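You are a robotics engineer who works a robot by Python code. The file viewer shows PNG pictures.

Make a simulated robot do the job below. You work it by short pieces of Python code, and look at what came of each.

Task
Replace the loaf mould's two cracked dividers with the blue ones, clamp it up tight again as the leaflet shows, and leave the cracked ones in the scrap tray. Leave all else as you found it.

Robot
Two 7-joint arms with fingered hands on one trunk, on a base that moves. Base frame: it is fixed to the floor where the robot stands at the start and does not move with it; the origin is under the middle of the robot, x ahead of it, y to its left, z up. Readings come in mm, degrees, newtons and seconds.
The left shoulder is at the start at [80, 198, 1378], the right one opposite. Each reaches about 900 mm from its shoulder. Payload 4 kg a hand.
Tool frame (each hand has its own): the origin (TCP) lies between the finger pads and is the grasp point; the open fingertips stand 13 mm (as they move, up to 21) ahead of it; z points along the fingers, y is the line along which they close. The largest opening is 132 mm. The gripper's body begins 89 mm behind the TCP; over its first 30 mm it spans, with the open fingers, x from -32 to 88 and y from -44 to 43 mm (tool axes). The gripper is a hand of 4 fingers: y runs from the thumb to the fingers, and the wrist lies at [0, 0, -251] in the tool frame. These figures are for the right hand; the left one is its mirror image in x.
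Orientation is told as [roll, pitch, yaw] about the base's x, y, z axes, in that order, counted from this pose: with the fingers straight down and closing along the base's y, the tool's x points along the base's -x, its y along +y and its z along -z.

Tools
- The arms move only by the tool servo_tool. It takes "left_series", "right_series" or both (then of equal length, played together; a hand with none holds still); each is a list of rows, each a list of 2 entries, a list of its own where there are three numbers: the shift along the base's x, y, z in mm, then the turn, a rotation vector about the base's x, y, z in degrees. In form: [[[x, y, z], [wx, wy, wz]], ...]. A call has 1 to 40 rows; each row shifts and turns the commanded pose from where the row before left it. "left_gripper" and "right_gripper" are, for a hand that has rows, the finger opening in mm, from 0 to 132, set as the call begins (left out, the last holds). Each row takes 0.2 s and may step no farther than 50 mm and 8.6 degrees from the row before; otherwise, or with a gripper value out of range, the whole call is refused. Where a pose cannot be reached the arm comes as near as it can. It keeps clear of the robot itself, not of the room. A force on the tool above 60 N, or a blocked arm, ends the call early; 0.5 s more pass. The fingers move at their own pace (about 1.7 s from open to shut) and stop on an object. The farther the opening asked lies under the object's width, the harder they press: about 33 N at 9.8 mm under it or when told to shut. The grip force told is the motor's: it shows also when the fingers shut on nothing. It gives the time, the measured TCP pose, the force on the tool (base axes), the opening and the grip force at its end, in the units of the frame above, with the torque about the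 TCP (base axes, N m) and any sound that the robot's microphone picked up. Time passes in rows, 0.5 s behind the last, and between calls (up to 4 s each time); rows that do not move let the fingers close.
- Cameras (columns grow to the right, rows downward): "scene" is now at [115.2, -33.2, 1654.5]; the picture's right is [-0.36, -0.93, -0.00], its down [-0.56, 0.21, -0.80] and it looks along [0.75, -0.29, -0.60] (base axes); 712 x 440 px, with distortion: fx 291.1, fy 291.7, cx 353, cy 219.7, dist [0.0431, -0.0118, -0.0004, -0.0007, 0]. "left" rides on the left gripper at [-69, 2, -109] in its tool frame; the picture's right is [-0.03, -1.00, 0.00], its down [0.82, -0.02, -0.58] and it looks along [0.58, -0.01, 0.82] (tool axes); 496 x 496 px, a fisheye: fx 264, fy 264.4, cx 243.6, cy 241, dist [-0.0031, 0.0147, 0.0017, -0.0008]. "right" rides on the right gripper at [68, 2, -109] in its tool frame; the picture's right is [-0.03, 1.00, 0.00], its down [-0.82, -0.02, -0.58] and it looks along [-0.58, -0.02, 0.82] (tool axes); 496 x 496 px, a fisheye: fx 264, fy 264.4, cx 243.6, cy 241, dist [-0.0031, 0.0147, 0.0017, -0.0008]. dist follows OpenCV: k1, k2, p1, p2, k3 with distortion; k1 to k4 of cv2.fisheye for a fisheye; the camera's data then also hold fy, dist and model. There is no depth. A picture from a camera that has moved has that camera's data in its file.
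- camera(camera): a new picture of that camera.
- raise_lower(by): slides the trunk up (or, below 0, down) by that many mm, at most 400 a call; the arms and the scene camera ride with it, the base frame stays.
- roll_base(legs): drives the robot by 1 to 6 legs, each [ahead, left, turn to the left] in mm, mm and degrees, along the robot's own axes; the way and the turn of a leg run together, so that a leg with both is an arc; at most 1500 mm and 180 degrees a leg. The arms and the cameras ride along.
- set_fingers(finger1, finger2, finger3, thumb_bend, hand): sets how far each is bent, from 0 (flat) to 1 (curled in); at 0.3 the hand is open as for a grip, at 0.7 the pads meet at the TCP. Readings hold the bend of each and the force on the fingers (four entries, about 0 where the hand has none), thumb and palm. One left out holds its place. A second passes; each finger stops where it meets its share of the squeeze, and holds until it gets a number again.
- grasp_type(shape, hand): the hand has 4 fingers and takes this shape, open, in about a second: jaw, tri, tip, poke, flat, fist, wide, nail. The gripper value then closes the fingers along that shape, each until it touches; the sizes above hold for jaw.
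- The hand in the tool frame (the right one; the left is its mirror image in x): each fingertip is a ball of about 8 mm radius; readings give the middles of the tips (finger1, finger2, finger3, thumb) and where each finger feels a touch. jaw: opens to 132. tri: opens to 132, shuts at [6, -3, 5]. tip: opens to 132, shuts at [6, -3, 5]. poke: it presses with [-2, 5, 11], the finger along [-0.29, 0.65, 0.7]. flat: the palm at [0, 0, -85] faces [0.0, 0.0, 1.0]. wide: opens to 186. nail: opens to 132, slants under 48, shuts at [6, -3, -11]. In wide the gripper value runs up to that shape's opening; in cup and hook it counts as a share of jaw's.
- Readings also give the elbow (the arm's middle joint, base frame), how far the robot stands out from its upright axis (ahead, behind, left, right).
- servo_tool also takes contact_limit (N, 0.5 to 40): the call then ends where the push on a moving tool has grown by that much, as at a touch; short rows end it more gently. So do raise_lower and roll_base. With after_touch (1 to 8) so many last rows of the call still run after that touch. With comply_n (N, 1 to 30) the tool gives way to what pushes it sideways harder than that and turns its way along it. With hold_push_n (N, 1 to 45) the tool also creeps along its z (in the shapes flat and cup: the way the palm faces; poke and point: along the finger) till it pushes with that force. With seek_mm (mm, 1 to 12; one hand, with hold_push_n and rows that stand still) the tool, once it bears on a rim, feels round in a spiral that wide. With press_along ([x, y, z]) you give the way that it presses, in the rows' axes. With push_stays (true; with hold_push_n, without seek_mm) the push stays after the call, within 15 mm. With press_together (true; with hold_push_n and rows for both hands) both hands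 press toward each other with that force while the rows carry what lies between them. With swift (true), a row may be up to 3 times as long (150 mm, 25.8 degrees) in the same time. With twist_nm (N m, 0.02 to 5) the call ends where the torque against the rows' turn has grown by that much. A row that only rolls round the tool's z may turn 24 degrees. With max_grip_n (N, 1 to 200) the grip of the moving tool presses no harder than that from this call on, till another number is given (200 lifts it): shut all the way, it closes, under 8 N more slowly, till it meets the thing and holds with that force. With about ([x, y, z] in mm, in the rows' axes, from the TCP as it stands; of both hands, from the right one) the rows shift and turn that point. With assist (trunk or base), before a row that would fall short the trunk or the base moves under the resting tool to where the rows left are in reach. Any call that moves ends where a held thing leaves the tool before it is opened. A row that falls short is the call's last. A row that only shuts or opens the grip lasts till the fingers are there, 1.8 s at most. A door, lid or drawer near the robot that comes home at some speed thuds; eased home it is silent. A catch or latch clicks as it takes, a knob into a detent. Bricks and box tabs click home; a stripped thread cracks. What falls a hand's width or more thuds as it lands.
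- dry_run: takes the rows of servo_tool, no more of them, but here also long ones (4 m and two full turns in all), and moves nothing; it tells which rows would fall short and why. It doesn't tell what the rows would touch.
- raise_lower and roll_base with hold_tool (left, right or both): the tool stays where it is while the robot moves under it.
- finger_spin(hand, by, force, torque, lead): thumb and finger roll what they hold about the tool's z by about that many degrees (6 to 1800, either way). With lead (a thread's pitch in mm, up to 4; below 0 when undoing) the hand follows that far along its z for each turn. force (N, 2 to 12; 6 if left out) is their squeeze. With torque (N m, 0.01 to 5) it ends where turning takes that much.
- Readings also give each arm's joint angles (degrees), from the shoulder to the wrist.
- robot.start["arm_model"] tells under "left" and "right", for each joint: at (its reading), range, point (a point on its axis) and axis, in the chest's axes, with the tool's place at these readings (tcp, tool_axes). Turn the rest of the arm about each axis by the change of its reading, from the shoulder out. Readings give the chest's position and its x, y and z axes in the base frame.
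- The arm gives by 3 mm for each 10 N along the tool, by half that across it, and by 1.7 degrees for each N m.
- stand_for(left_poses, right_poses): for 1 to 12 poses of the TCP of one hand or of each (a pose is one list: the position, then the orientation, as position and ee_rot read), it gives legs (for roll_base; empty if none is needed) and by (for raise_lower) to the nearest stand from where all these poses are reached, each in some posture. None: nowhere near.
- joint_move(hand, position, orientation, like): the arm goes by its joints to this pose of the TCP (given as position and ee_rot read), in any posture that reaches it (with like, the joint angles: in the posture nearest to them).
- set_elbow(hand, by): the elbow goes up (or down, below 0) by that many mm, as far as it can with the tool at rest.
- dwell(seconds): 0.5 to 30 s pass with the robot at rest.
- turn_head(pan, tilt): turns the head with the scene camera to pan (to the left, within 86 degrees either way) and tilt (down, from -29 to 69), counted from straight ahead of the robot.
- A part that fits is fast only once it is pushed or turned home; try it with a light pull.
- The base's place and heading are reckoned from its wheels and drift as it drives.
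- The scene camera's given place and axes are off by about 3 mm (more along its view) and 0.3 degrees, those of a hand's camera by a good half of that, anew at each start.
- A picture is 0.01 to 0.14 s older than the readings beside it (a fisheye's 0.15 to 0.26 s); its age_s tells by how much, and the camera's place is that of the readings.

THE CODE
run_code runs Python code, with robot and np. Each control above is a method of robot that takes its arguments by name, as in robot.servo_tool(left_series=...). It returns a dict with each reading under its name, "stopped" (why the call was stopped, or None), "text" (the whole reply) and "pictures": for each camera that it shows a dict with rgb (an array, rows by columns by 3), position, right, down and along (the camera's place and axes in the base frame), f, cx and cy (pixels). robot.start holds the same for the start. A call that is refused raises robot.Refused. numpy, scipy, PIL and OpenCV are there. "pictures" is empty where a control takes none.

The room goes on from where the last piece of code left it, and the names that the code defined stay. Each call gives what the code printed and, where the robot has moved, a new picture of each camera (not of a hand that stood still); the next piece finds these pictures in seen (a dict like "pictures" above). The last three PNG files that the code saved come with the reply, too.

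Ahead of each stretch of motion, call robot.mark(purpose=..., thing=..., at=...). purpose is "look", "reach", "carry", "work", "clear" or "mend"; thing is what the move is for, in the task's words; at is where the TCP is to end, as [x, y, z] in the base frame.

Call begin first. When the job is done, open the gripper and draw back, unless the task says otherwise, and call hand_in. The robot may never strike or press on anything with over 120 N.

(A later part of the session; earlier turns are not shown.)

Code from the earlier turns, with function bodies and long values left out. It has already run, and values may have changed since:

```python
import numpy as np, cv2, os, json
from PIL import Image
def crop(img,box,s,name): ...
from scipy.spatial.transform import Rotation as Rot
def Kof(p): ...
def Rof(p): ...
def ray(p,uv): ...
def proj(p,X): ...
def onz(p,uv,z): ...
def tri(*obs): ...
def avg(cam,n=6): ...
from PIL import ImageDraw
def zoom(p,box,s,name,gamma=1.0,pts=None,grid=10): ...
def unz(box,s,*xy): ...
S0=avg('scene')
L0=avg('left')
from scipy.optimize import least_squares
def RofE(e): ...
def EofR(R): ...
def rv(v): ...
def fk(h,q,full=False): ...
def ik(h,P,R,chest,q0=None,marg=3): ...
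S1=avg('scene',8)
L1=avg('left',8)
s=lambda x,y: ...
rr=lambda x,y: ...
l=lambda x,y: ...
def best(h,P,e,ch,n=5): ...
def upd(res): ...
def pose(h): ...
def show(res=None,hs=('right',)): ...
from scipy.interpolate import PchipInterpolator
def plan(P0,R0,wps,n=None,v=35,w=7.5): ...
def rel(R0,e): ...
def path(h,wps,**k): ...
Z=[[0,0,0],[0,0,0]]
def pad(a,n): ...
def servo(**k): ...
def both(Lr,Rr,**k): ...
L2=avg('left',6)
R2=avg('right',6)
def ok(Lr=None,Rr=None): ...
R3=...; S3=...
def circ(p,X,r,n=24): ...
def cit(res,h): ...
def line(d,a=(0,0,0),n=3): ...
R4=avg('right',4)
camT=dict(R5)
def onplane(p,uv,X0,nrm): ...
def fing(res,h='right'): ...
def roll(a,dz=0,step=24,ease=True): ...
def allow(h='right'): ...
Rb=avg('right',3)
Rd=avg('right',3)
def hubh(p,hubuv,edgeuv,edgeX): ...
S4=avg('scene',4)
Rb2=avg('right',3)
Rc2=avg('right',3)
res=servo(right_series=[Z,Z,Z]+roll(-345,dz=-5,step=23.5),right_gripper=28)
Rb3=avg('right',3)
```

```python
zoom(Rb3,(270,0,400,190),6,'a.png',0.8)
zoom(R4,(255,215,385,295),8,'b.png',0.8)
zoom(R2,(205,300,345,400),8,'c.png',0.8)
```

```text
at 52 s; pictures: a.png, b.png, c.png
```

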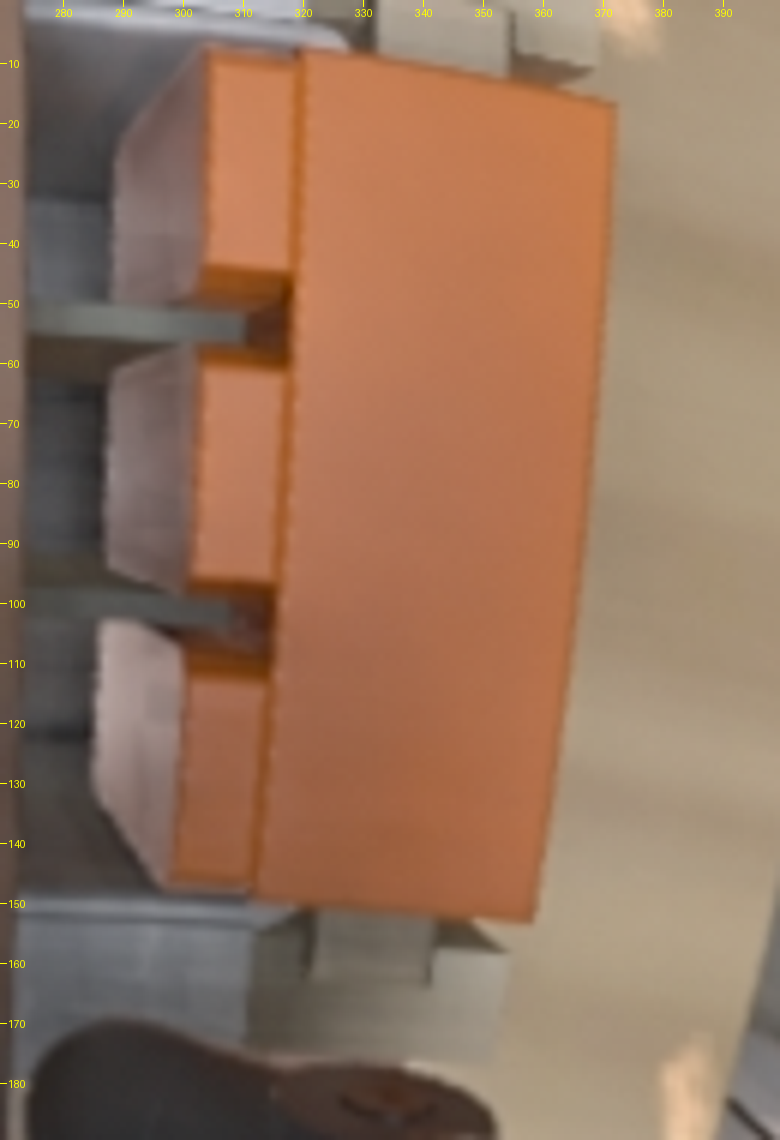

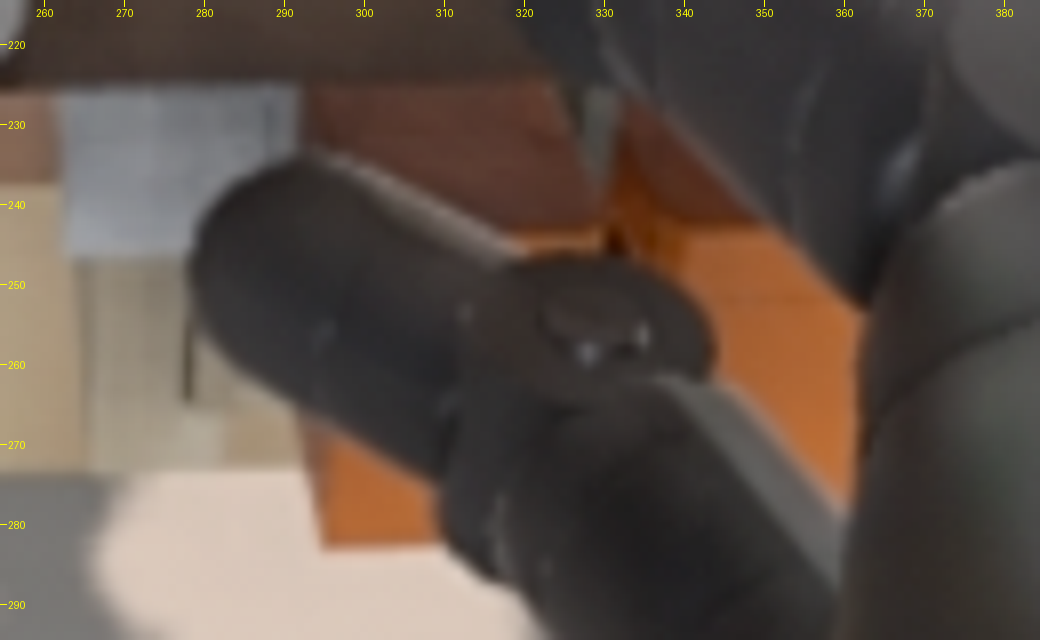

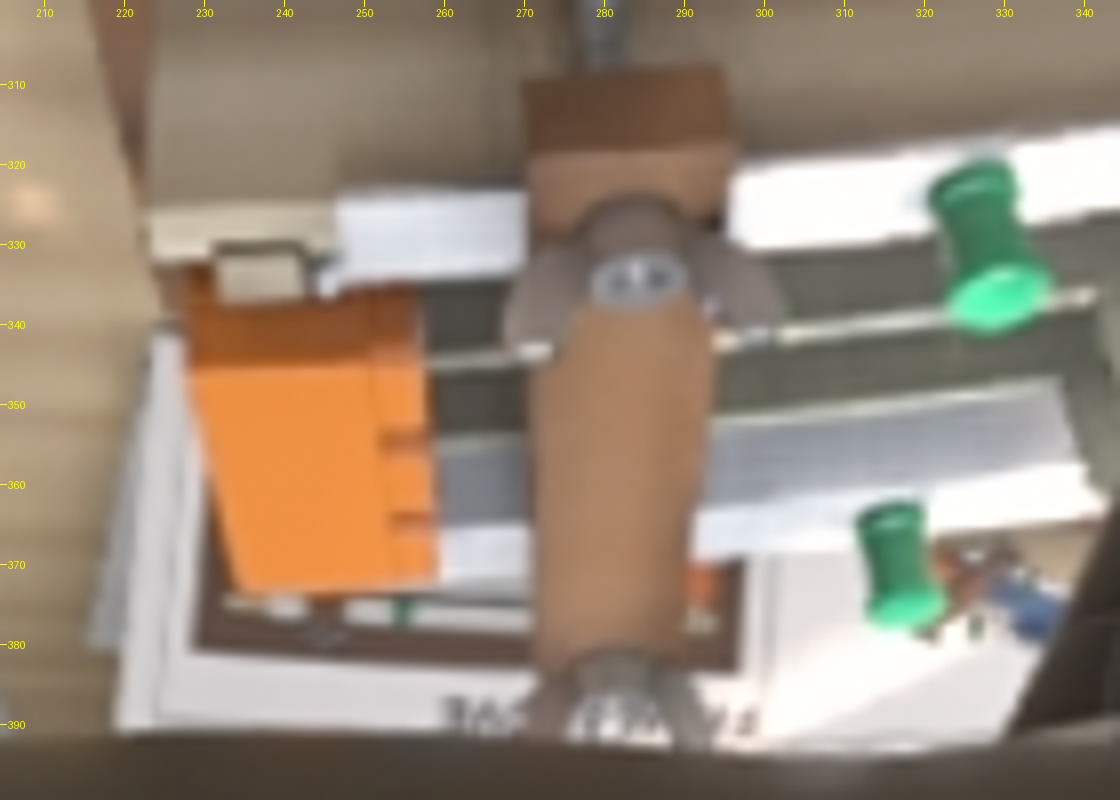

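```python
def gray(p): return cv2.cvtColor(p['rgb'],cv2.COLOR_RGB2GRAY)
def track(pa,pb,uv,guess=None,win=15):
    a=np.array(uv,np.float32).reshape(-1,1,2); g=a.copy() if guess is None else np.array(guess,np.float32).reshape(-1,1,2)
    b,st,er=cv2.calcOpticalFlowPyrLK(gray(pa),gray(pb),a,g,winSize=(win,win),maxLevel=1,flags=cv2.OPTFLOW_USE_INITIAL_FLOW)
    return b.reshape(-1,2)
def green_top(p,uv,r=16):
    x0,y0=int(uv[0]-r),int(uv[1]-r); x0=max(x0,0); y0=max(y0,0)
    im=p['rgb'][y0:y0+2*r+1,x0:x0+2*r+1].astype(float); g=im[...,1]-im[...,0]
    m=(g>25)&(im[...,1]>0.85*np.percentile(im[...,1][g>25],92))
    yy,xx=np.nonzero(m); return (xx.mean()+x0,yy.mean()+y0)
def moved(p,x):
    q=dict(p); R=rv(x[3:])@Rof(p); q.update(position=np.array(p['position'])+x[:3],right=R[:,0],down=R[:,1],along=R[:,2]); return q
def bundle(obs,sp=0.8,sr=0.2,spx=0.5,fixed={},X0={}):
    """obs: list of (pic, {name:uv})"""
    names=sorted({n for p,o in obs for n in o if n not in fixed}); 
    names=[n for n in names if sum(n in o for p,o in obs)>=2]
    Xi=[X0[n] if n in X0 else tri(*[(p,o[n]) for p,o in obs if n in o])[0] for n in names]
    x0=np.r_[np.zeros(6*len(obs)),np.ravel(Xi)]
    def f(x):
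        X=dict(zip(names,x[6*len(obs):].reshape(-1,3))); X.update(fixed); out=[]
        for i,(p,o) in enumerate(obs):
            c=x[6*i:6*i+6]; q=moved(p,c); ns=[n for n in o if n in X]
            out+=list(((proj(q,[X[n] for n in ns])-np.array([o[n] for n in ns]))/spx).ravel()); out+=list(c[:3]/sp)+list(c[3:]/sr)
        return np.array(out)
    s=least_squares(f,x0,loss='soft_l1',f_scale=2); x=s.x
    X=dict(zip(names,x[6*len(obs):].reshape(-1,3))); cams=[moved(p,x[6*i:6*i+6]) for i,(p,o) in enumerate(obs)]
    XX=dict(X); XX.update(fixed)
    for i,(p,o) in enumerate(obs):
        ns=[n for n in o if n in XX]; e=np.linalg.norm(proj(cams[i],[XX[n] for n in ns])-np.array([o[n] for n in ns]),axis=1)
        print(i,x[6*i:6*i+6],{n:round(float(v),1) for n,v in zip(ns,e)})
    return X,cams
o3={'C1':(358.3,152.8),'C2':(372.3,16.7),'C3':(297.5,147.6),'C4':(303.3,7.3),'pFR':green_top(Rb3,(148,179)),'pFL':green_top(Rb3,(17,194))}
def follow(pa,oa,pb,X=None):
    ns=list(oa); g=None
    b=track(pa,pb,[oa[n] for n in ns],guess=proj(pb,[onz(pa,[oa[n]],982)[0] for n in ns])); return {n:tuple(v) for n,v in zip(ns,b)}
obs=[(R2,{'C1':(228.3,345.5),'C2':(234,374),'C3':(257.7,344.2),'C4':(259.2,372),'pFR':(329.3,336.5),'pBR':(317.5,375.5),'nFR':(284.3,334.6)}),
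 (R3,{'pFR':(273.5,107.5),'pBR':(422,120.5),'nFR':(242.6,190.7)}),
 (R4,{'C1':(294.8,283.2),'pFR':green_top(R4,(284,114)),'pBR':green_top(R4,(453,133)),'nFR':(245.4,214.4)}),
 (Rb3,o3),(Rb,follow(Rb3,o3,Rb)),(Rb2,follow(Rb3,o3,Rb2))]
for i in (3,4,5): obs[i][1].pop('pFL')
MAP,cams=bundle(obs)
for k,v in MAP.items(): print(k,v)
def onaxis(p,uv,xy):
    o=np.array(p['position']); d=ray(p,uv)[0]; t=((np.array(xy)-o[:2])@d[:2])/(d[:2]@d[:2]); return o+t*d
for c,uv in [(cams[4],(242,216.0)),(cams[5],(243.2,212.3)),(cams[3],(243.9,217.1))]:
    print(onaxis(c,uv,MAP['nFR'][:2]))
```

```text
0 [-0.29  0.05  0.37 -0.04 -0.08  0.04] {'C1': 0.5, 'C2': 0.2, 'C3': 0.3, 'C4': 0.3, 'pFR': 0.4, 'pBR': 0.1, 'nFR': 0.3}
1 [ 1.42  0.2   0.85  0.02 -0.33 -0.12] {'pFR': 0.7, 'pBR': 0.2, 'nFR': 0.6}
2 [ 0.86 -0.14  0.7  -0.19 -0.04 -0.18] {'C1': 1.1, 'pFR': 0.5, 'pBR': 0.2, 'nFR': 0.5}
3 [-0.9   0.25 -1.1   0.17  0.15  1.06] {'C1': 0.3, 'C2': 0.9, 'C3': 0.2, 'C4': 0.4, 'pFR': 0.6}
4 [-0.04 -0.9  -2.29 -0.15 -0.18 -0.86] {'C1': 0.6, 'C2': 32.1, 'C3': 0.5, 'C4': 0.8, 'pFR': 0.5}
5 [-0.8   0.44  0.49  0.11  0.19  1.41] {'C1': 0.1, 'C2': 0.9, 'C3': 0.2, 'C4': 0.3, 'pFR': 0.5}
C1 [ 763.86 -654.49  979.71]
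C2 [ 835.75 -651.06  980.34]
C3 [ 762.48 -621.53  978.86]
C4 [ 833.14 -618.25  979.12]
nFR [ 728.79 -595.33  989.6 ]
pBR [ 846.98 -536.83  983.85]
pFR [ 745.95 -543.23  984.69]
[ 728.79 -595.29  991.92]
[ 728.81 -595.63  992.38]
[ 728.81 -595.78  993.77]
at 52 s; pictures: none, as the robot has not moved
```

```python
def wingangle(p,tops,ztool):
    X=onplane(camT,tops,(0,0,ztool),np.array([0,0,1.])); d=X[0]-X[1]; return X, -np.degrees(np.arctan2(d[1],d[0]))
print(wingangle(Rb3,[(259.5,206.5),(229,247)],-1.5), wingangle(R4,[(244.7,197),(246,245)],-0.5))
a=wingangle(Rb3,[(259.5,206.5),(229,247)],-1.5)[1]+1.0
res=servo(right_series=roll(180+a,dz=-0.7,step=23.5)); show()
res=servo(right_series=[Z],right_gripper=0); show(); fing(res)
res=servo(right_series=roll(363-(180+a),dz=0.6,step=23.5)+[Z,Z]); show(); fing(res); print(res['right_mean force'],allow())
res=servo(right_series=[[[0,0,2.5],[0,0,0]]]*2+[Z,Z],contact_limit=4); show(); fing(res); print(res.get('right_mean force'))
Rc3=avg('right',3); zoom(Rc3,(190,160,300,280),8,'b.png',0.6)
```

```text
(array([[ 11.82,   8.12,  -1.5 ],
       [-10.92,  -7.2 ,  -1.5 ]]), np.float64(-33.976484202256465)) (array([[ 16.34,   1.43,  -0.5 ],
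       [-10.62,   1.45,  -0.5 ]]), np.float64(0.035012347819048086))
t=54.1 right P [ 726.6 -596.  1000.5] E [ -0.3   0.3 -29.8] F [1.4, -0.6, 0.2] M [-0.02, -0.02, 0.01] w 27.8 g 0.0 q [ 26. -18.  68.  58. 127. 139.  41.] 
t=55.6 right P [ 727.3 -595.2 1000.4] E [ -0.3   0.4 -30.2] F [-1.9, 0.9, -0.1] M [-0.02, -0.06, -0.02] w 0.0 g 23.2 q [ 26. -18.  68.  58. 126. 139.  41.] 
 tips [[18.5, 6.8, 5.2], [-18.5, 7.6, 4.9], [-18.0, -5.6, 4.4], [19.6, -6.1, 4.2]] ff [13.9, 17.5, 17.7, 0.1, 13.4, 0.1] touch [[15.3, 0.9, 4.1], [-17.9, 2.1, 5.4], [-18.1, -1.4, 5.9], [15.9, -2.4, 4.2]]
t=58.2 right P [ 729.5 -596.7 1001. ] E [   0.1    0.1 -173.6] F [8.1, -1.0, -2.8] M [-0.01, 0.01, 0.01] w 0.0 g 33.3 q [  26.  -26.   90.   37.  136.  125. -166.] 
 tips [[17.9, 5.4, 3.8], [-18.0, 5.9, 4.8], [-18.0, -5.6, 4.4], [20.1, -1.3, 2.6]] ff [0.0, 30.7, 31.3, 0.0, 0.0, 0.0] touch [None, [-18.7, 2.1, 5.2], [-17.6, -1.8, 4.5], None]
[7.16, -1.6, -3.03] [360.0, -10.0]
t=59.4 right P [ 729.3 -596.7 1000.8] E [   0.1    0.  -173.5] F [2.9, -1.4, 0.4] M [-0.02, 0.02, -0.05] w 0.0 g 33.2 q [  26.  -26.   90.   38.  135.  126. -167.] STOP:stopped in row 4 (right hand): the force on the tool changed by as much as was asked; the commanded pose now lies on the row's line, as far along as the tool got
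 tips [[17.9, 5.4, 3.8], [-18.0, 5.9, 4.8], [-18.0, -5.6, 4.4], [20.1, -1.3, 2.6]] ff [0.0, 30.5, 31.9, 0.0, 0.0, 0.0] touch [None, [-19.2, 1.8, 4.0], [-18.1, -1.7, 4.8], None]
[6.68, -2.62, -3.11]
at 59 s; pictures: scene, right, b.png
```

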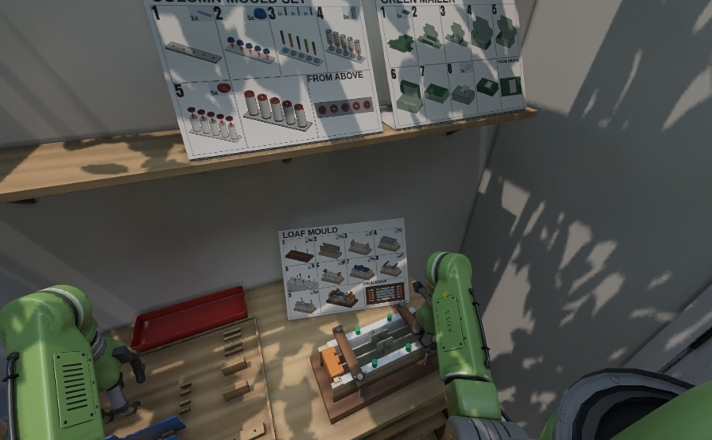

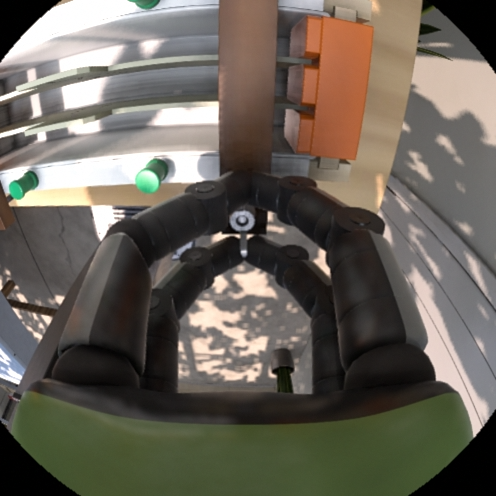

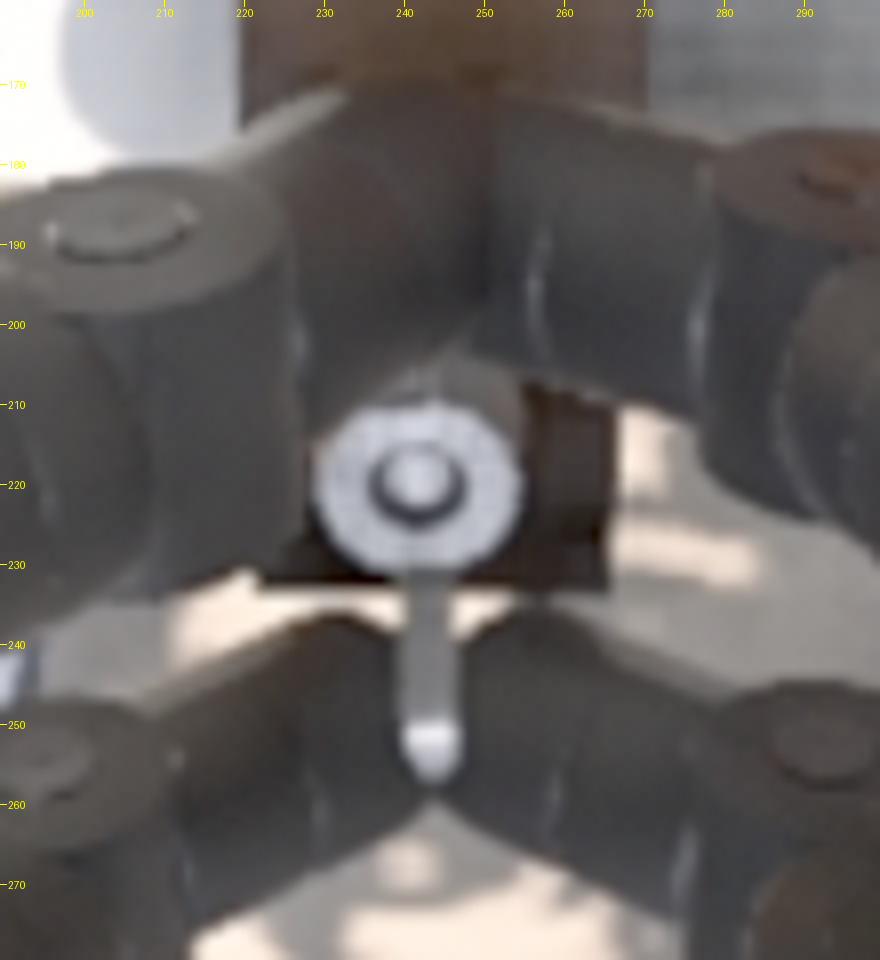

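```python
def undo_cycle(dz_back,dz_up,a=360,g=15,pic=True):
    res=servo(right_series=[Z,Z]+roll(-a,dz=dz_back),right_gripper=28,max_grip_n=g); show()
    res=servo(right_series=[Z],right_gripper=0,max_grip_n=g); show(); fing(res)
    res=servo(right_series=roll(a,dz=dz_up)+[Z,Z,Z]); show(); fing(res); print('   mean',res['right_mean force'],allow())
    return res
res=undo_cycle(-1.0,3.5)
Rc4=avg('right',3); zoom(Rc4,(190,160,300,280),8,'b.png',0.6)
```

```text
t=63.9 right P [ 729.3 -596.1  999.9] E [   0.2    0.1 -173.9] F [-0.7, 0.6, -0.2] M [0.0, 0.0, -0.04] w 28.2 g 0.2 q [ 26.  -6.  44.  80. 109. 160. 167.] 
t=65.6 right P [ 729.2 -595.7 1000.1] E [   0.3    0.  -173.6] F [0.6, 0.0, 0.8] M [-0.03, -0.02, -0.02] w 2.4 g 7.3 q [ 26.  -6.  44.  80. 109. 160. 167.] 
 tips [[18.5, 5.9, 4.4], [-17.9, 10.4, 4.6], [-17.9, -6.9, 4.2], [17.7, -9.9, 5.1]] ff [1.6, 1.5, 1.5, 0.0, 0.7, 0.0] touch [[15.3, -0.1, 4.6], [-16.8, 5.0, 4.4], [-17.8, -0.3, 5.6], [15.2, -4.1, 4.3]]
t=69.4 right P [ 729.8 -595.8 1003.3] E [   0.4    0.2 -173.9] F [0.1, -0.9, 0.6] M [-0.04, 0.01, -0.04] w 2.3 g 15.0 q [  26.  -25.   88.   41.  133.  130. -169.] 
 tips [[17.4, 0.4, 2.8], [-17.7, 7.5, 3.8], [-18.1, -5.6, 3.7], [19.1, -6.1, 3.2]] ff [0.0, 14.1, 13.1, 0.0, 0.1, 0.1] touch [None, [-18.3, 3.1, 3.4], [-17.0, -0.2, 4.5], None]
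   mean [0.0, -1.44, 0.61] [360.0, 0.0]
at 69 s; pictures: scene, right, b.png
```

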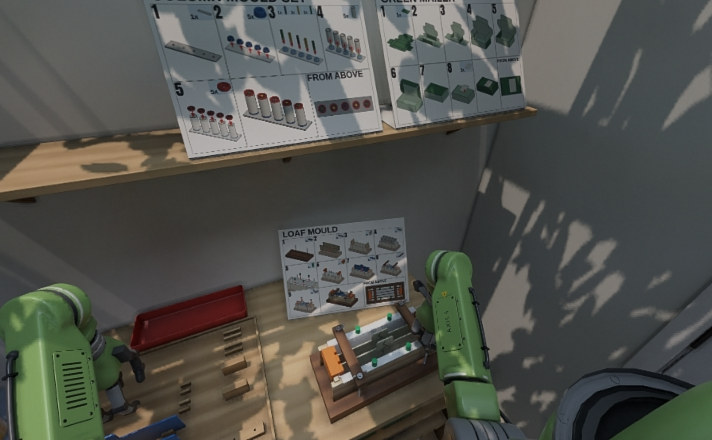

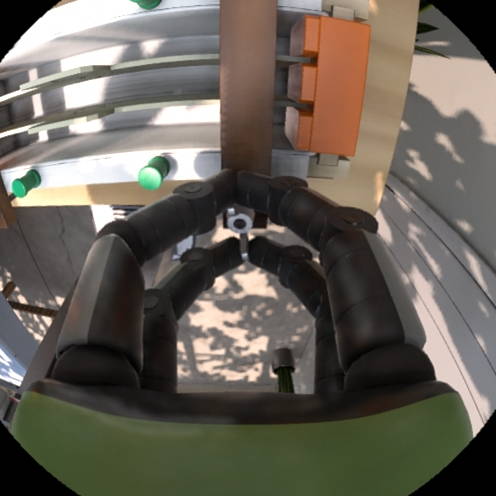

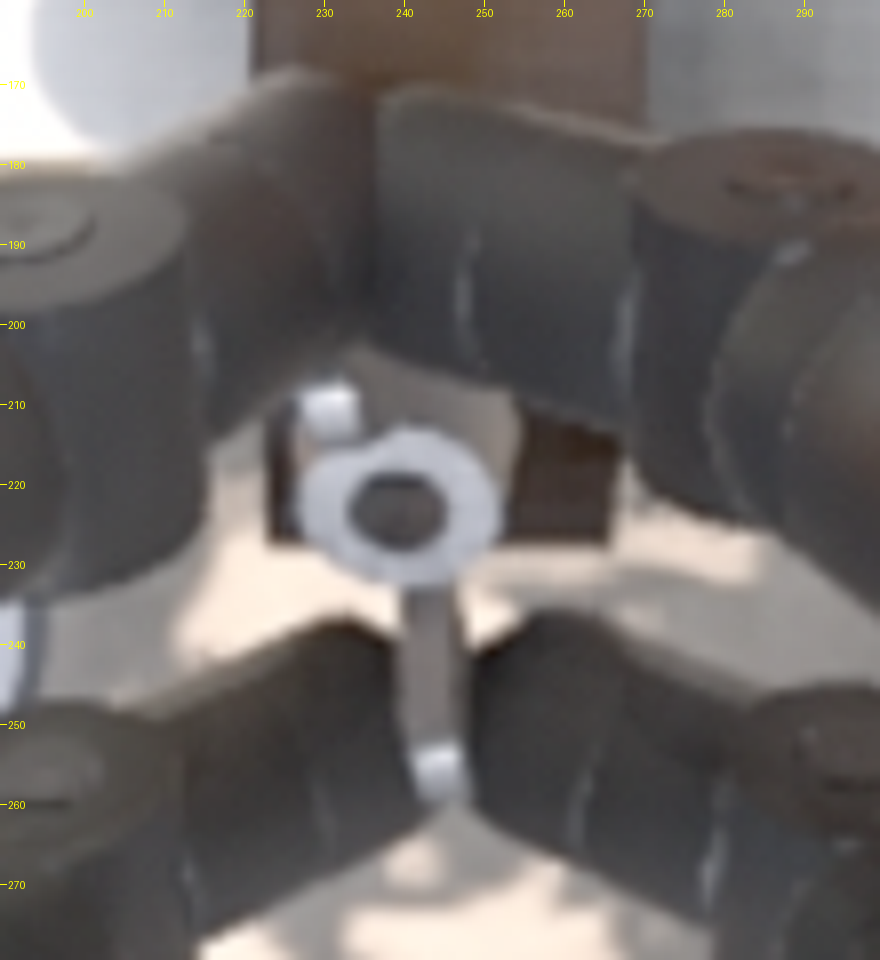

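```python
def ortho(p,z,xr,yr,s=1.0,name='a.png',gamma=0.8,grid=50,pts=None):
    xs=np.arange(xr[1],xr[0],-1/s); ys=np.arange(yr[1],yr[0],-1/s)
    X,Y=np.meshgrid(xs,ys,indexing='ij'); uv=proj(p,np.c_[X.ravel(),Y.ravel(),np.full(X.size,z)]).astype(np.float32)
    im=cv2.remap(p['rgb'],uv[:,0].reshape(X.shape),uv[:,1].reshape(X.shape),cv2.INTER_CUBIC)
    im=Image.fromarray((255*(im/255.)**gamma).astype(np.uint8)); d=ImageDraw.Draw(im)
    for x in range(int(np.ceil(xr[0]/grid))*grid,int(xr[1]),grid):
        v=(xr[1]-x)*s; d.line([0,v,8,v],fill=(255,255,0)); d.text((10,v-5),str(x),fill=(255,255,0))
    for y in range(int(np.ceil(yr[0]/grid))*grid,int(yr[1]),grid):
        u=(yr[1]-y)*s; d.line([u,0,u,8],fill=(255,255,0)); d.text((u-10,10),str(y),fill=(255,255,0))
    if pts is not None:
        for q in pts:
            u=(yr[1]-q[1])*s; v=(xr[1]-q[0])*s; d.line([u-4,v,u+4,v],fill=(255,0,255)); d.line([u,v-4,u,v+4],fill=(255,0,255))
    im.save(name)
ortho(S3,850,(600,1250),(-780,380),1.0,'a.png')
ortho(L2,850,(600,1150),(-450,150),1.7,'b.png')
print(tri((L1,(182,8.5)),(S3,(256.5,320))), tri((L1,(171.7,247.5)),(L0,(343,57.5))),tri((L1,(145,247.3)),(L0,(305,53.5))))
print('board corner',tri((L1,(199.5,279.5)),(L0,(360,120))))
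print('mould base bottom',tri((L1,(285.3,172.5)),(L2,(281.5,162.5))))
```

```text
(array([1090. , -163. ,  828.8]), [1.4, 1.4]) (array([ 743.8, -135. ,  865.3]), [0.4, 0.4]) (array([741.6, -88.5, 864.2]), [0.4, 0.4])
board corner (array([ 666.3, -172.7,  855. ]), [0.1, 0.1])
mould base bottom (array([ 854.7, -308.9,  817.4]), [0.1, 0.1])
at 69 s; pictures: a.png, b.png
```

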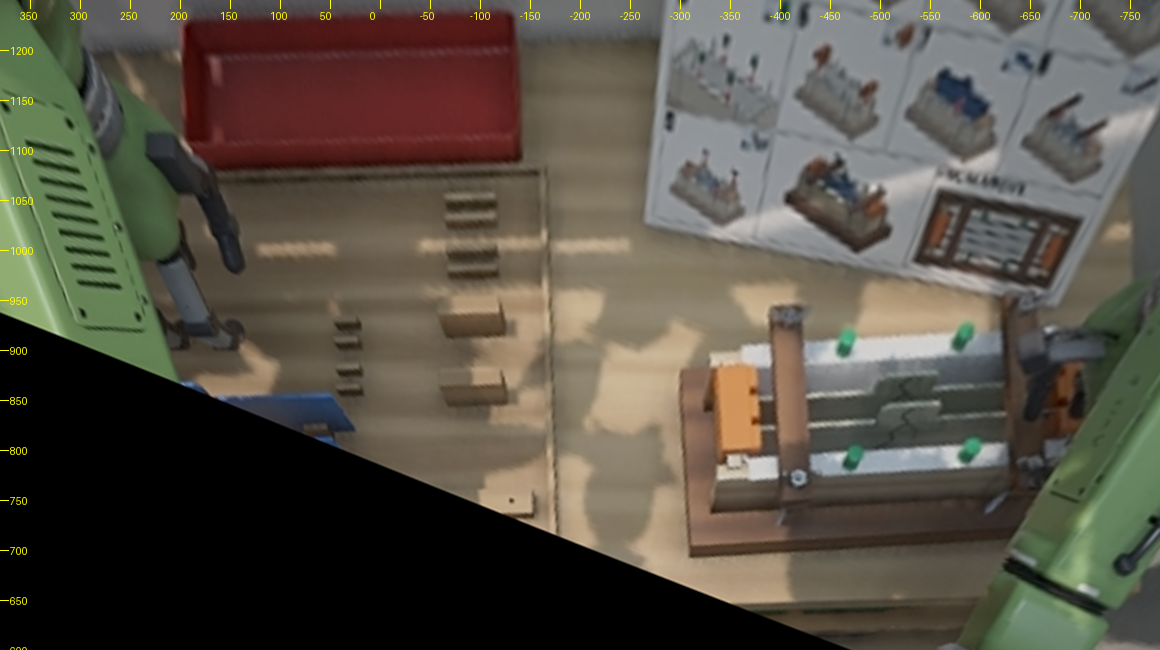

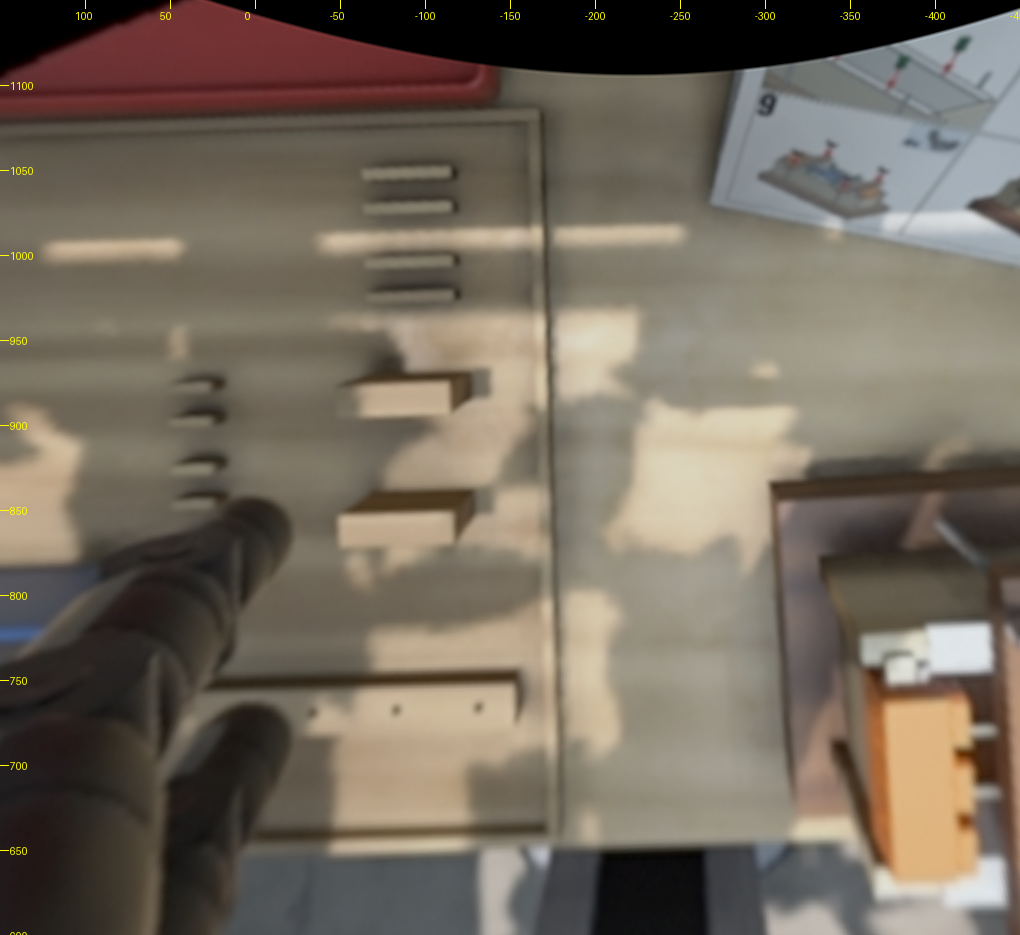

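```python
def plan(P0,R0,wps,n=None,v=35,w=7.5,lim=(49,8.5)):
    X=[np.r_[P0,0,0,0]]+[np.r_[np.array(p,float),np.array(a,float)] for p,a in wps]; X=np.array(X)
    d=np.maximum(np.linalg.norm(np.diff(X[:,:3],axis=0),axis=1)/v,np.linalg.norm(np.diff(X[:,3:],axis=0),axis=1)/w)+1e-3
    s=np.r_[0,np.cumsum(d)]; f=PchipInterpolator(s,X) 
    N=n or int(np.ceil(s[-1]))+2
    while True:
        vel=np.ones(N)
        if N>=4: vel[0]=vel[-1]=0.4; vel[1]=vel[-2]=0.8
        u=np.r_[0,np.cumsum(vel)]/vel.sum()*s[-1]; Y=f(u); rows=[]
        for a,b in zip(Y[:-1],Y[1:]):
            dr=np.degrees(Rot.from_matrix(rv(b[3:])@rv(a[3:]).T).as_rotvec())
            rows.append([[float(x) for x in (b[:3]-a[:3])],[float(x) for x in dr]])
        if max(np.linalg.norm(x[0]) for x in rows)<lim[0] and max(np.linalg.norm(x[1]) for x in rows)<lim[1]: return rows
        N+=1
def yawpath(h,wps,v=38,w=19):
    """wps: (pos, yaw change from now); swift rows"""
    P0,R0=pose(h); return plan(P0,R0,[(p,(0,0,a)) for p,a in wps],v=v,w=w,lim=(60,25))
STUD={'FR':np.array([728.2,-595.6])}
robot.mark(purpose="carry", thing="front right wing nut", at=[760,-262,867])
res=servo(right_series=[[[0,0,4],[0,0,0]]]*4,contact_limit=5); show(); fing(res)
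Re=avg('right',3); zoom(Re,(190,150,300,280),8,'b.png',0.6)
```

```text
t=70.7 right P [ 728.8 -594.1 1020. ] E [   0.3    0.2 -174. ] F [0.3, -0.1, 0.2] M [0.01, 0.01, -0.03] w 2.0 g 15.0 q [  26.  -25.   90.   41.  130.  134. -171.] 
 tips [[17.4, 0.4, 2.8], [-17.7, 7.5, 3.8], [-18.1, -5.6, 3.7], [19.1, -6.1, 3.2]] ff [0.1, 13.7, 13.3, 0.0, 0.1, 0.0] touch [None, [-17.6, 3.3, 3.4], [-17.3, -0.7, 4.5], None]
at 71 s; pictures: scene, right, b.png
```

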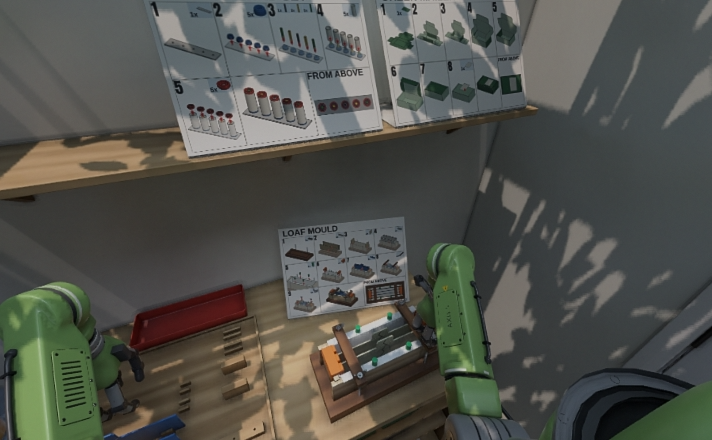

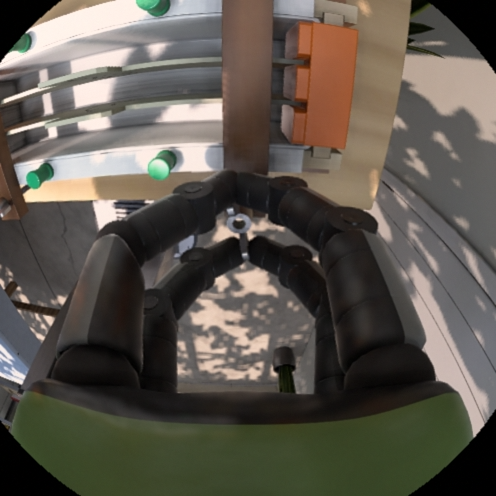

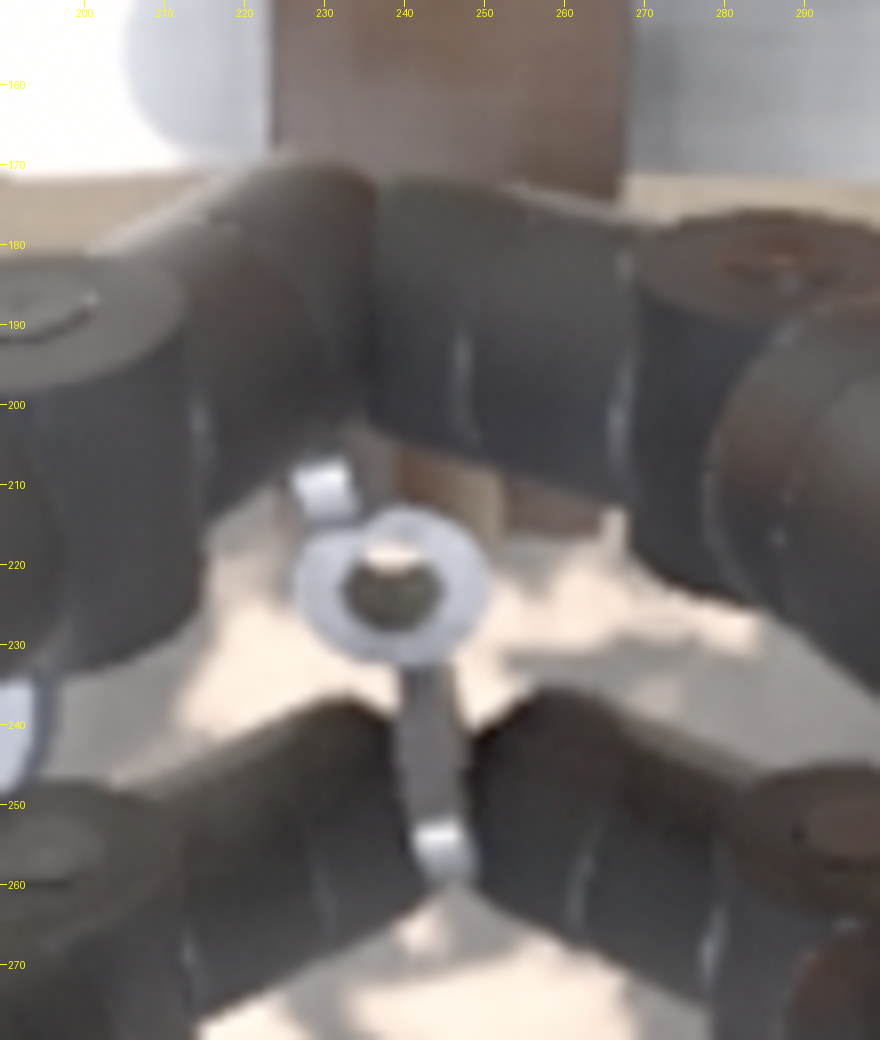

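```python
Rr=yawpath('right',[((770,-500,1032),-65),((775,-340,1030),-160),((762,-266,985),-225),((760,-262,885),-273)])
print(len(Rr))
if ok(Rr=Rr):
    res=servo(right_series=Rr,swift=True); show(); fing(res)
    Rf=avg('right',3); zoom(Rf,(190,150,300,280),8,'b.png',0.6)
```

```text
17
t=75.3 right P [ 760.4 -263.7  885.5] E [  0.    0.1 -86.7] F [0.3, -0.6, -0.6] M [-0.02, 0.02, 0.02] w 2.0 g 15.0 q [-22.   7.  14.  80. 135. 127. 154.] 
 tips [[17.4, 0.4, 2.8], [-17.7, 7.5, 3.8], [-18.1, -5.6, 3.7], [19.1, -6.1, 3.2]] ff [0.0, 13.4, 12.8, 0.0, 0.0, 0.0] touch [None, [-18.0, 3.6, 4.2], [-16.5, -0.2, 4.2], None]
at 75 s; pictures: scene, right, b.png
```

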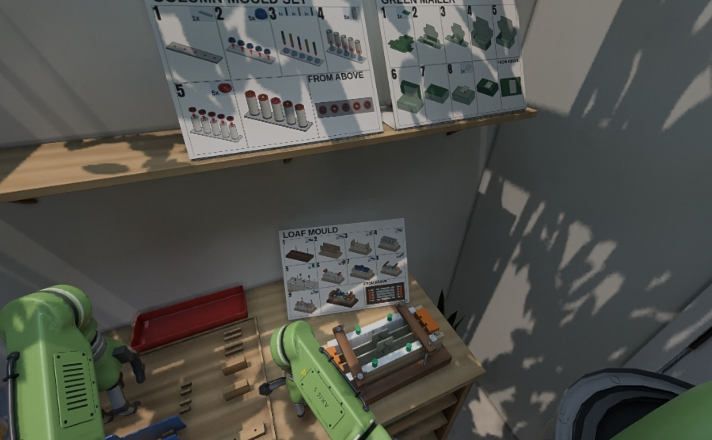

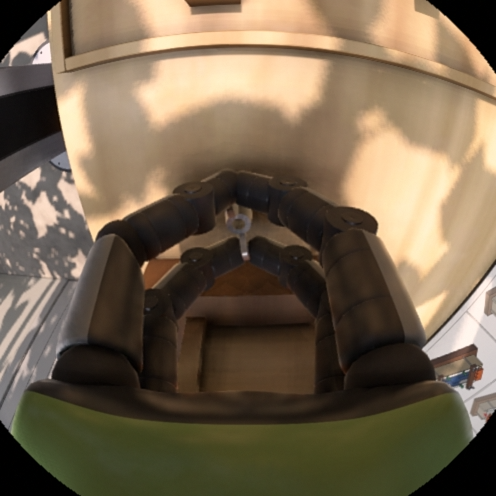

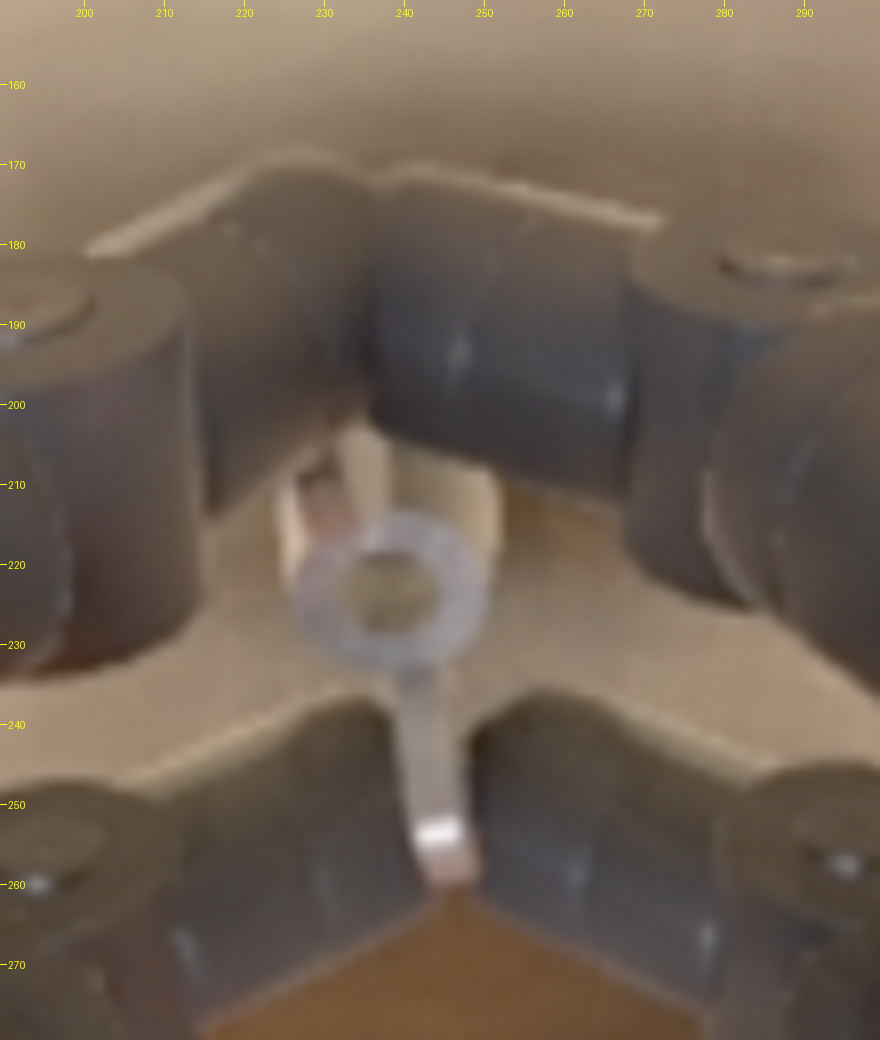

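```python
res=servo(right_series=[[[0,0,-5],[0,0,0]]]*2+[[[0,0,-2.5],[0,0,0]]]*7,contact_limit=2.0); show(); fing(res)
if res['stopped']:
    robot.mark(purpose="clear", thing="front right wing nut", at=[760,-262,900])
    res=servo(right_series=[Z,Z],right_gripper=28); show()
    Rg=avg('right',3); zoom(Rg,(190,150,300,280),8,'b.png',0.6)
```

```text
t=77.4 right P [ 760.4 -263.8  865.1] E [ -0.2   0.  -86.9] F [-1.4, -0.1, 0.9] M [0.0, 0.03, 0.02] w 2.0 g 15.2 q [-22.   8.  12.  79. 138. 122. 157.] STOP:stopped in row 8 (right hand): the force on the tool changed by as much as was asked; the commanded pose now lies on the row's line, as far along as the tool got
 tips [[17.4, 0.4, 2.8], [-17.7, 7.5, 3.8], [-17.8, -5.0, 4.0], [19.1, -6.1, 3.2]] ff [0.1, 13.6, 13.5, 0.1, 0.0, 0.0] touch [None, [-18.4, 2.6, 4.5], [-17.0, -0.6, 4.2], None]
t=78.7 right P [ 760.2 -263.8  865.1] E [ -0.1   0.2 -86.8] F [-0.2, -0.5, 0.1] M [0.0, 0.02, 0.01] w 29.6 g 0.1 q [-22.   8.  12.  79. 138. 122. 157.]
at 79 s; pictures: scene, right, b.png
```

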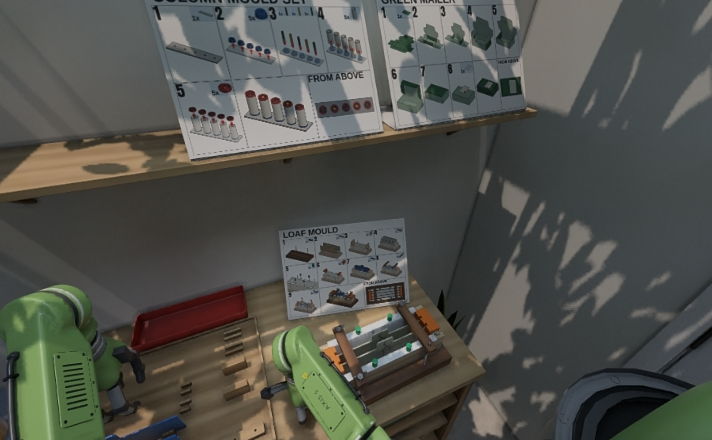

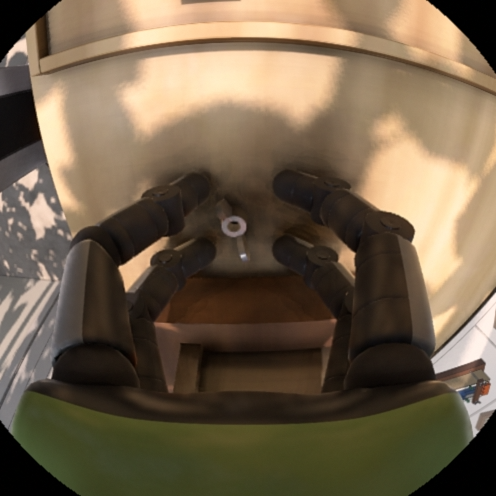

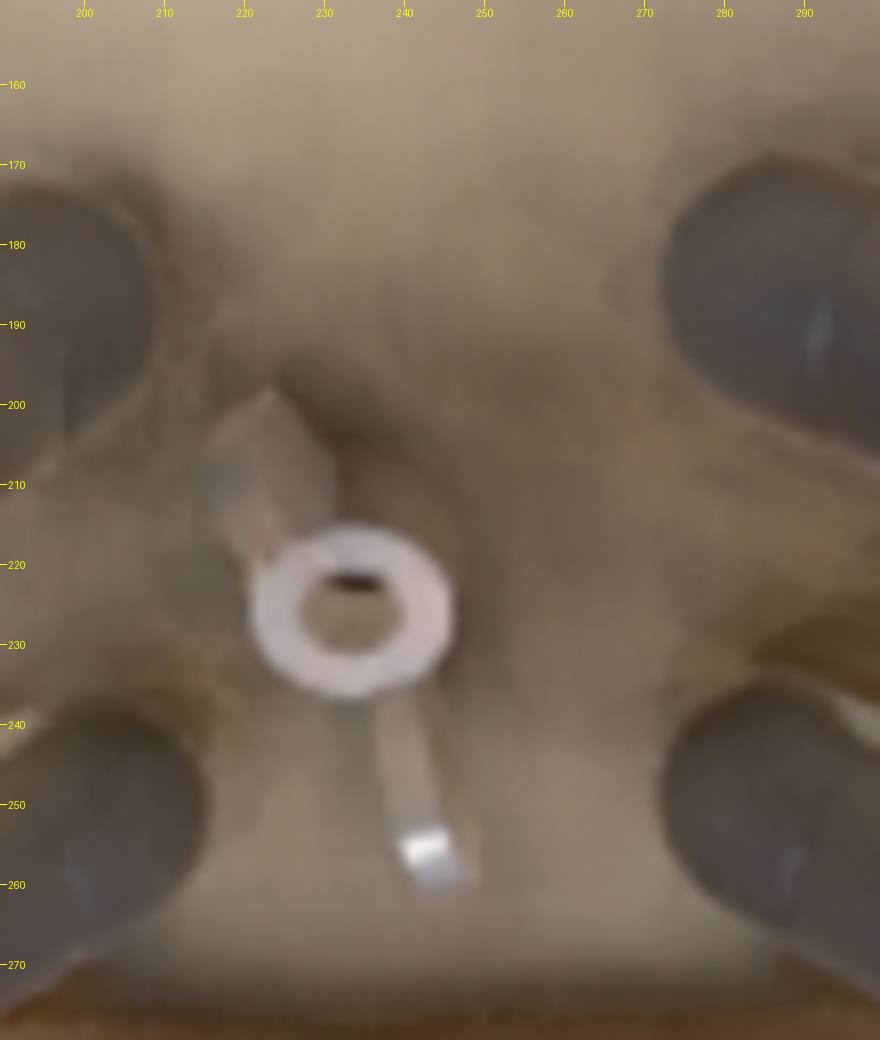

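```python
print('leaflet top',tri((S0,(319.5,169.3)),(S1,(275.5,219.3))),tri((S0,(418,161.7)),(S1,(404,206.7))),'bottom',onz(S1,[(285.5,311),(410,293.3)],850))
print('BR',tri((cams[1],(430.4,192.8)),(cams[0],(282,389))))
PARK={'a':(onz(Rg,[(233.3,225.7)],859)[0],)}; print(PARK)
robot.mark(purpose="reach", thing="back right wing nut", at=[867.5,-588,997])
Rr=path('right',[((763,-264,960),(0,0,-87)),((785,-320,1030),(0,0,-87)),((867.5,-588,1030),(0,0,-87))],v=42)
print(len(Rr))
if ok(Rr=Rr):
    res=servo(right_series=Rr+[Z]); show()
    Rh=avg('right',3); zoom(Rh,(190,150,300,280),8,'b.png',0.6,pts=proj(Rh,[(867.5,-588,989.6)]))
```

```text
leaflet top (array([1180.9, -296.6, 1106. ]), [0.9, 0.9]) (array([1096.4, -710.6, 1106. ]), [2.1, 2.1]) bottom [[1029.84 -264.42  850.  ]
 [ 946.2  -677.64  850.  ]]
BR (array([ 865.7, -585.6,  992.2]), [0.1, 0.1])
{'a': (array([ 754.38, -265.94,  859.  ]),)}
14
t=82.7 right P [ 867.5 -587.8 1029.7] E [  0.1  -0.1 -86.8] F [-1.6, -0.1, 0.0] M [0.02, 0.04, 0.02] w 29.5 g 0.0 q [ 18.  20.  40.  48. 128. 138. 106.]
at 83 s; pictures: scene, right, b.png
```

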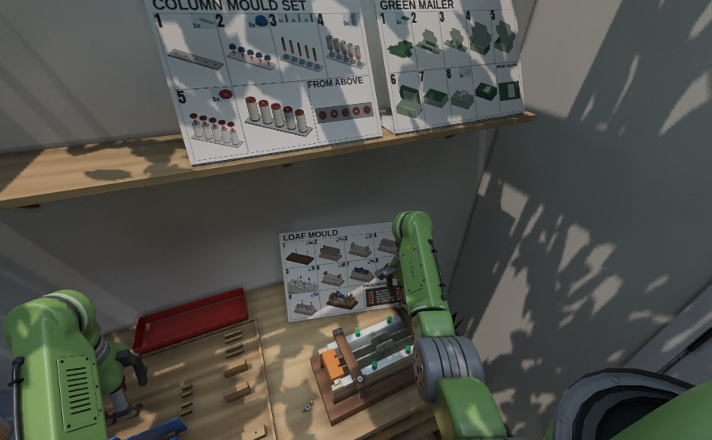

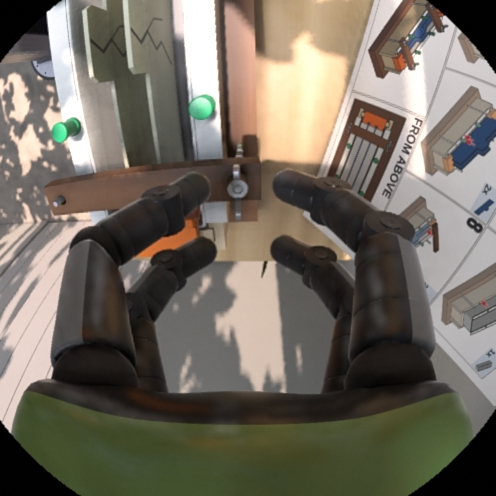

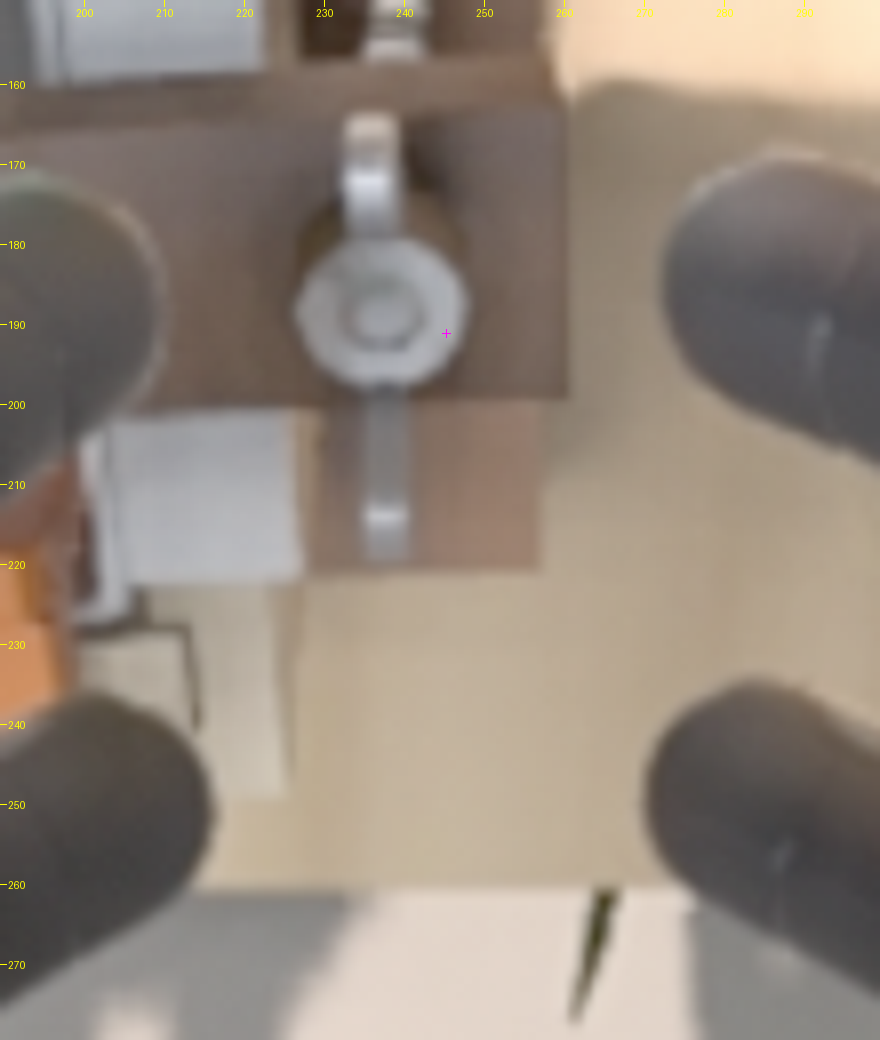

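```python
def tool_xy(uv,zt): return onplane(camT,[uv],(0,0,zt),np.array([0,0,1.]))[0]
P,R=pose('right'); t=tool_xy((237.1,188.3),P[2]-989.8); print(t, P+R@t, tool_xy((242.6,190.7),1031-989.8))
d=R@t; d[2]=997-P[2]
res=servo(right_series=line(d,n=4)+[Z,Z]); show(); print(allow())
Ri=avg('right',3); P,R=pose('right'); zoom(Ri,(190,160,300,280),8,'b.png',0.6,pts=proj(camT,[(0,0,P[2]-989.8)]))
```

```text
[ 2.92 -3.41 39.9 ] [ 864.01 -585.14  989.79] [ 0.61 -0.1  41.2 ]
t=84.0 right P [ 864.7 -585.2  997.2] E [  0.1  -0.1 -86.8] F [0.3, 0.6, 0.1] M [-0.04, 0.02, 0.0] w 29.5 g 0.1 q [ 18.  20.  35.  50. 131. 133. 109.] 
[70.0, -290.0]
at 84 s; pictures: scene, right, b.png
```

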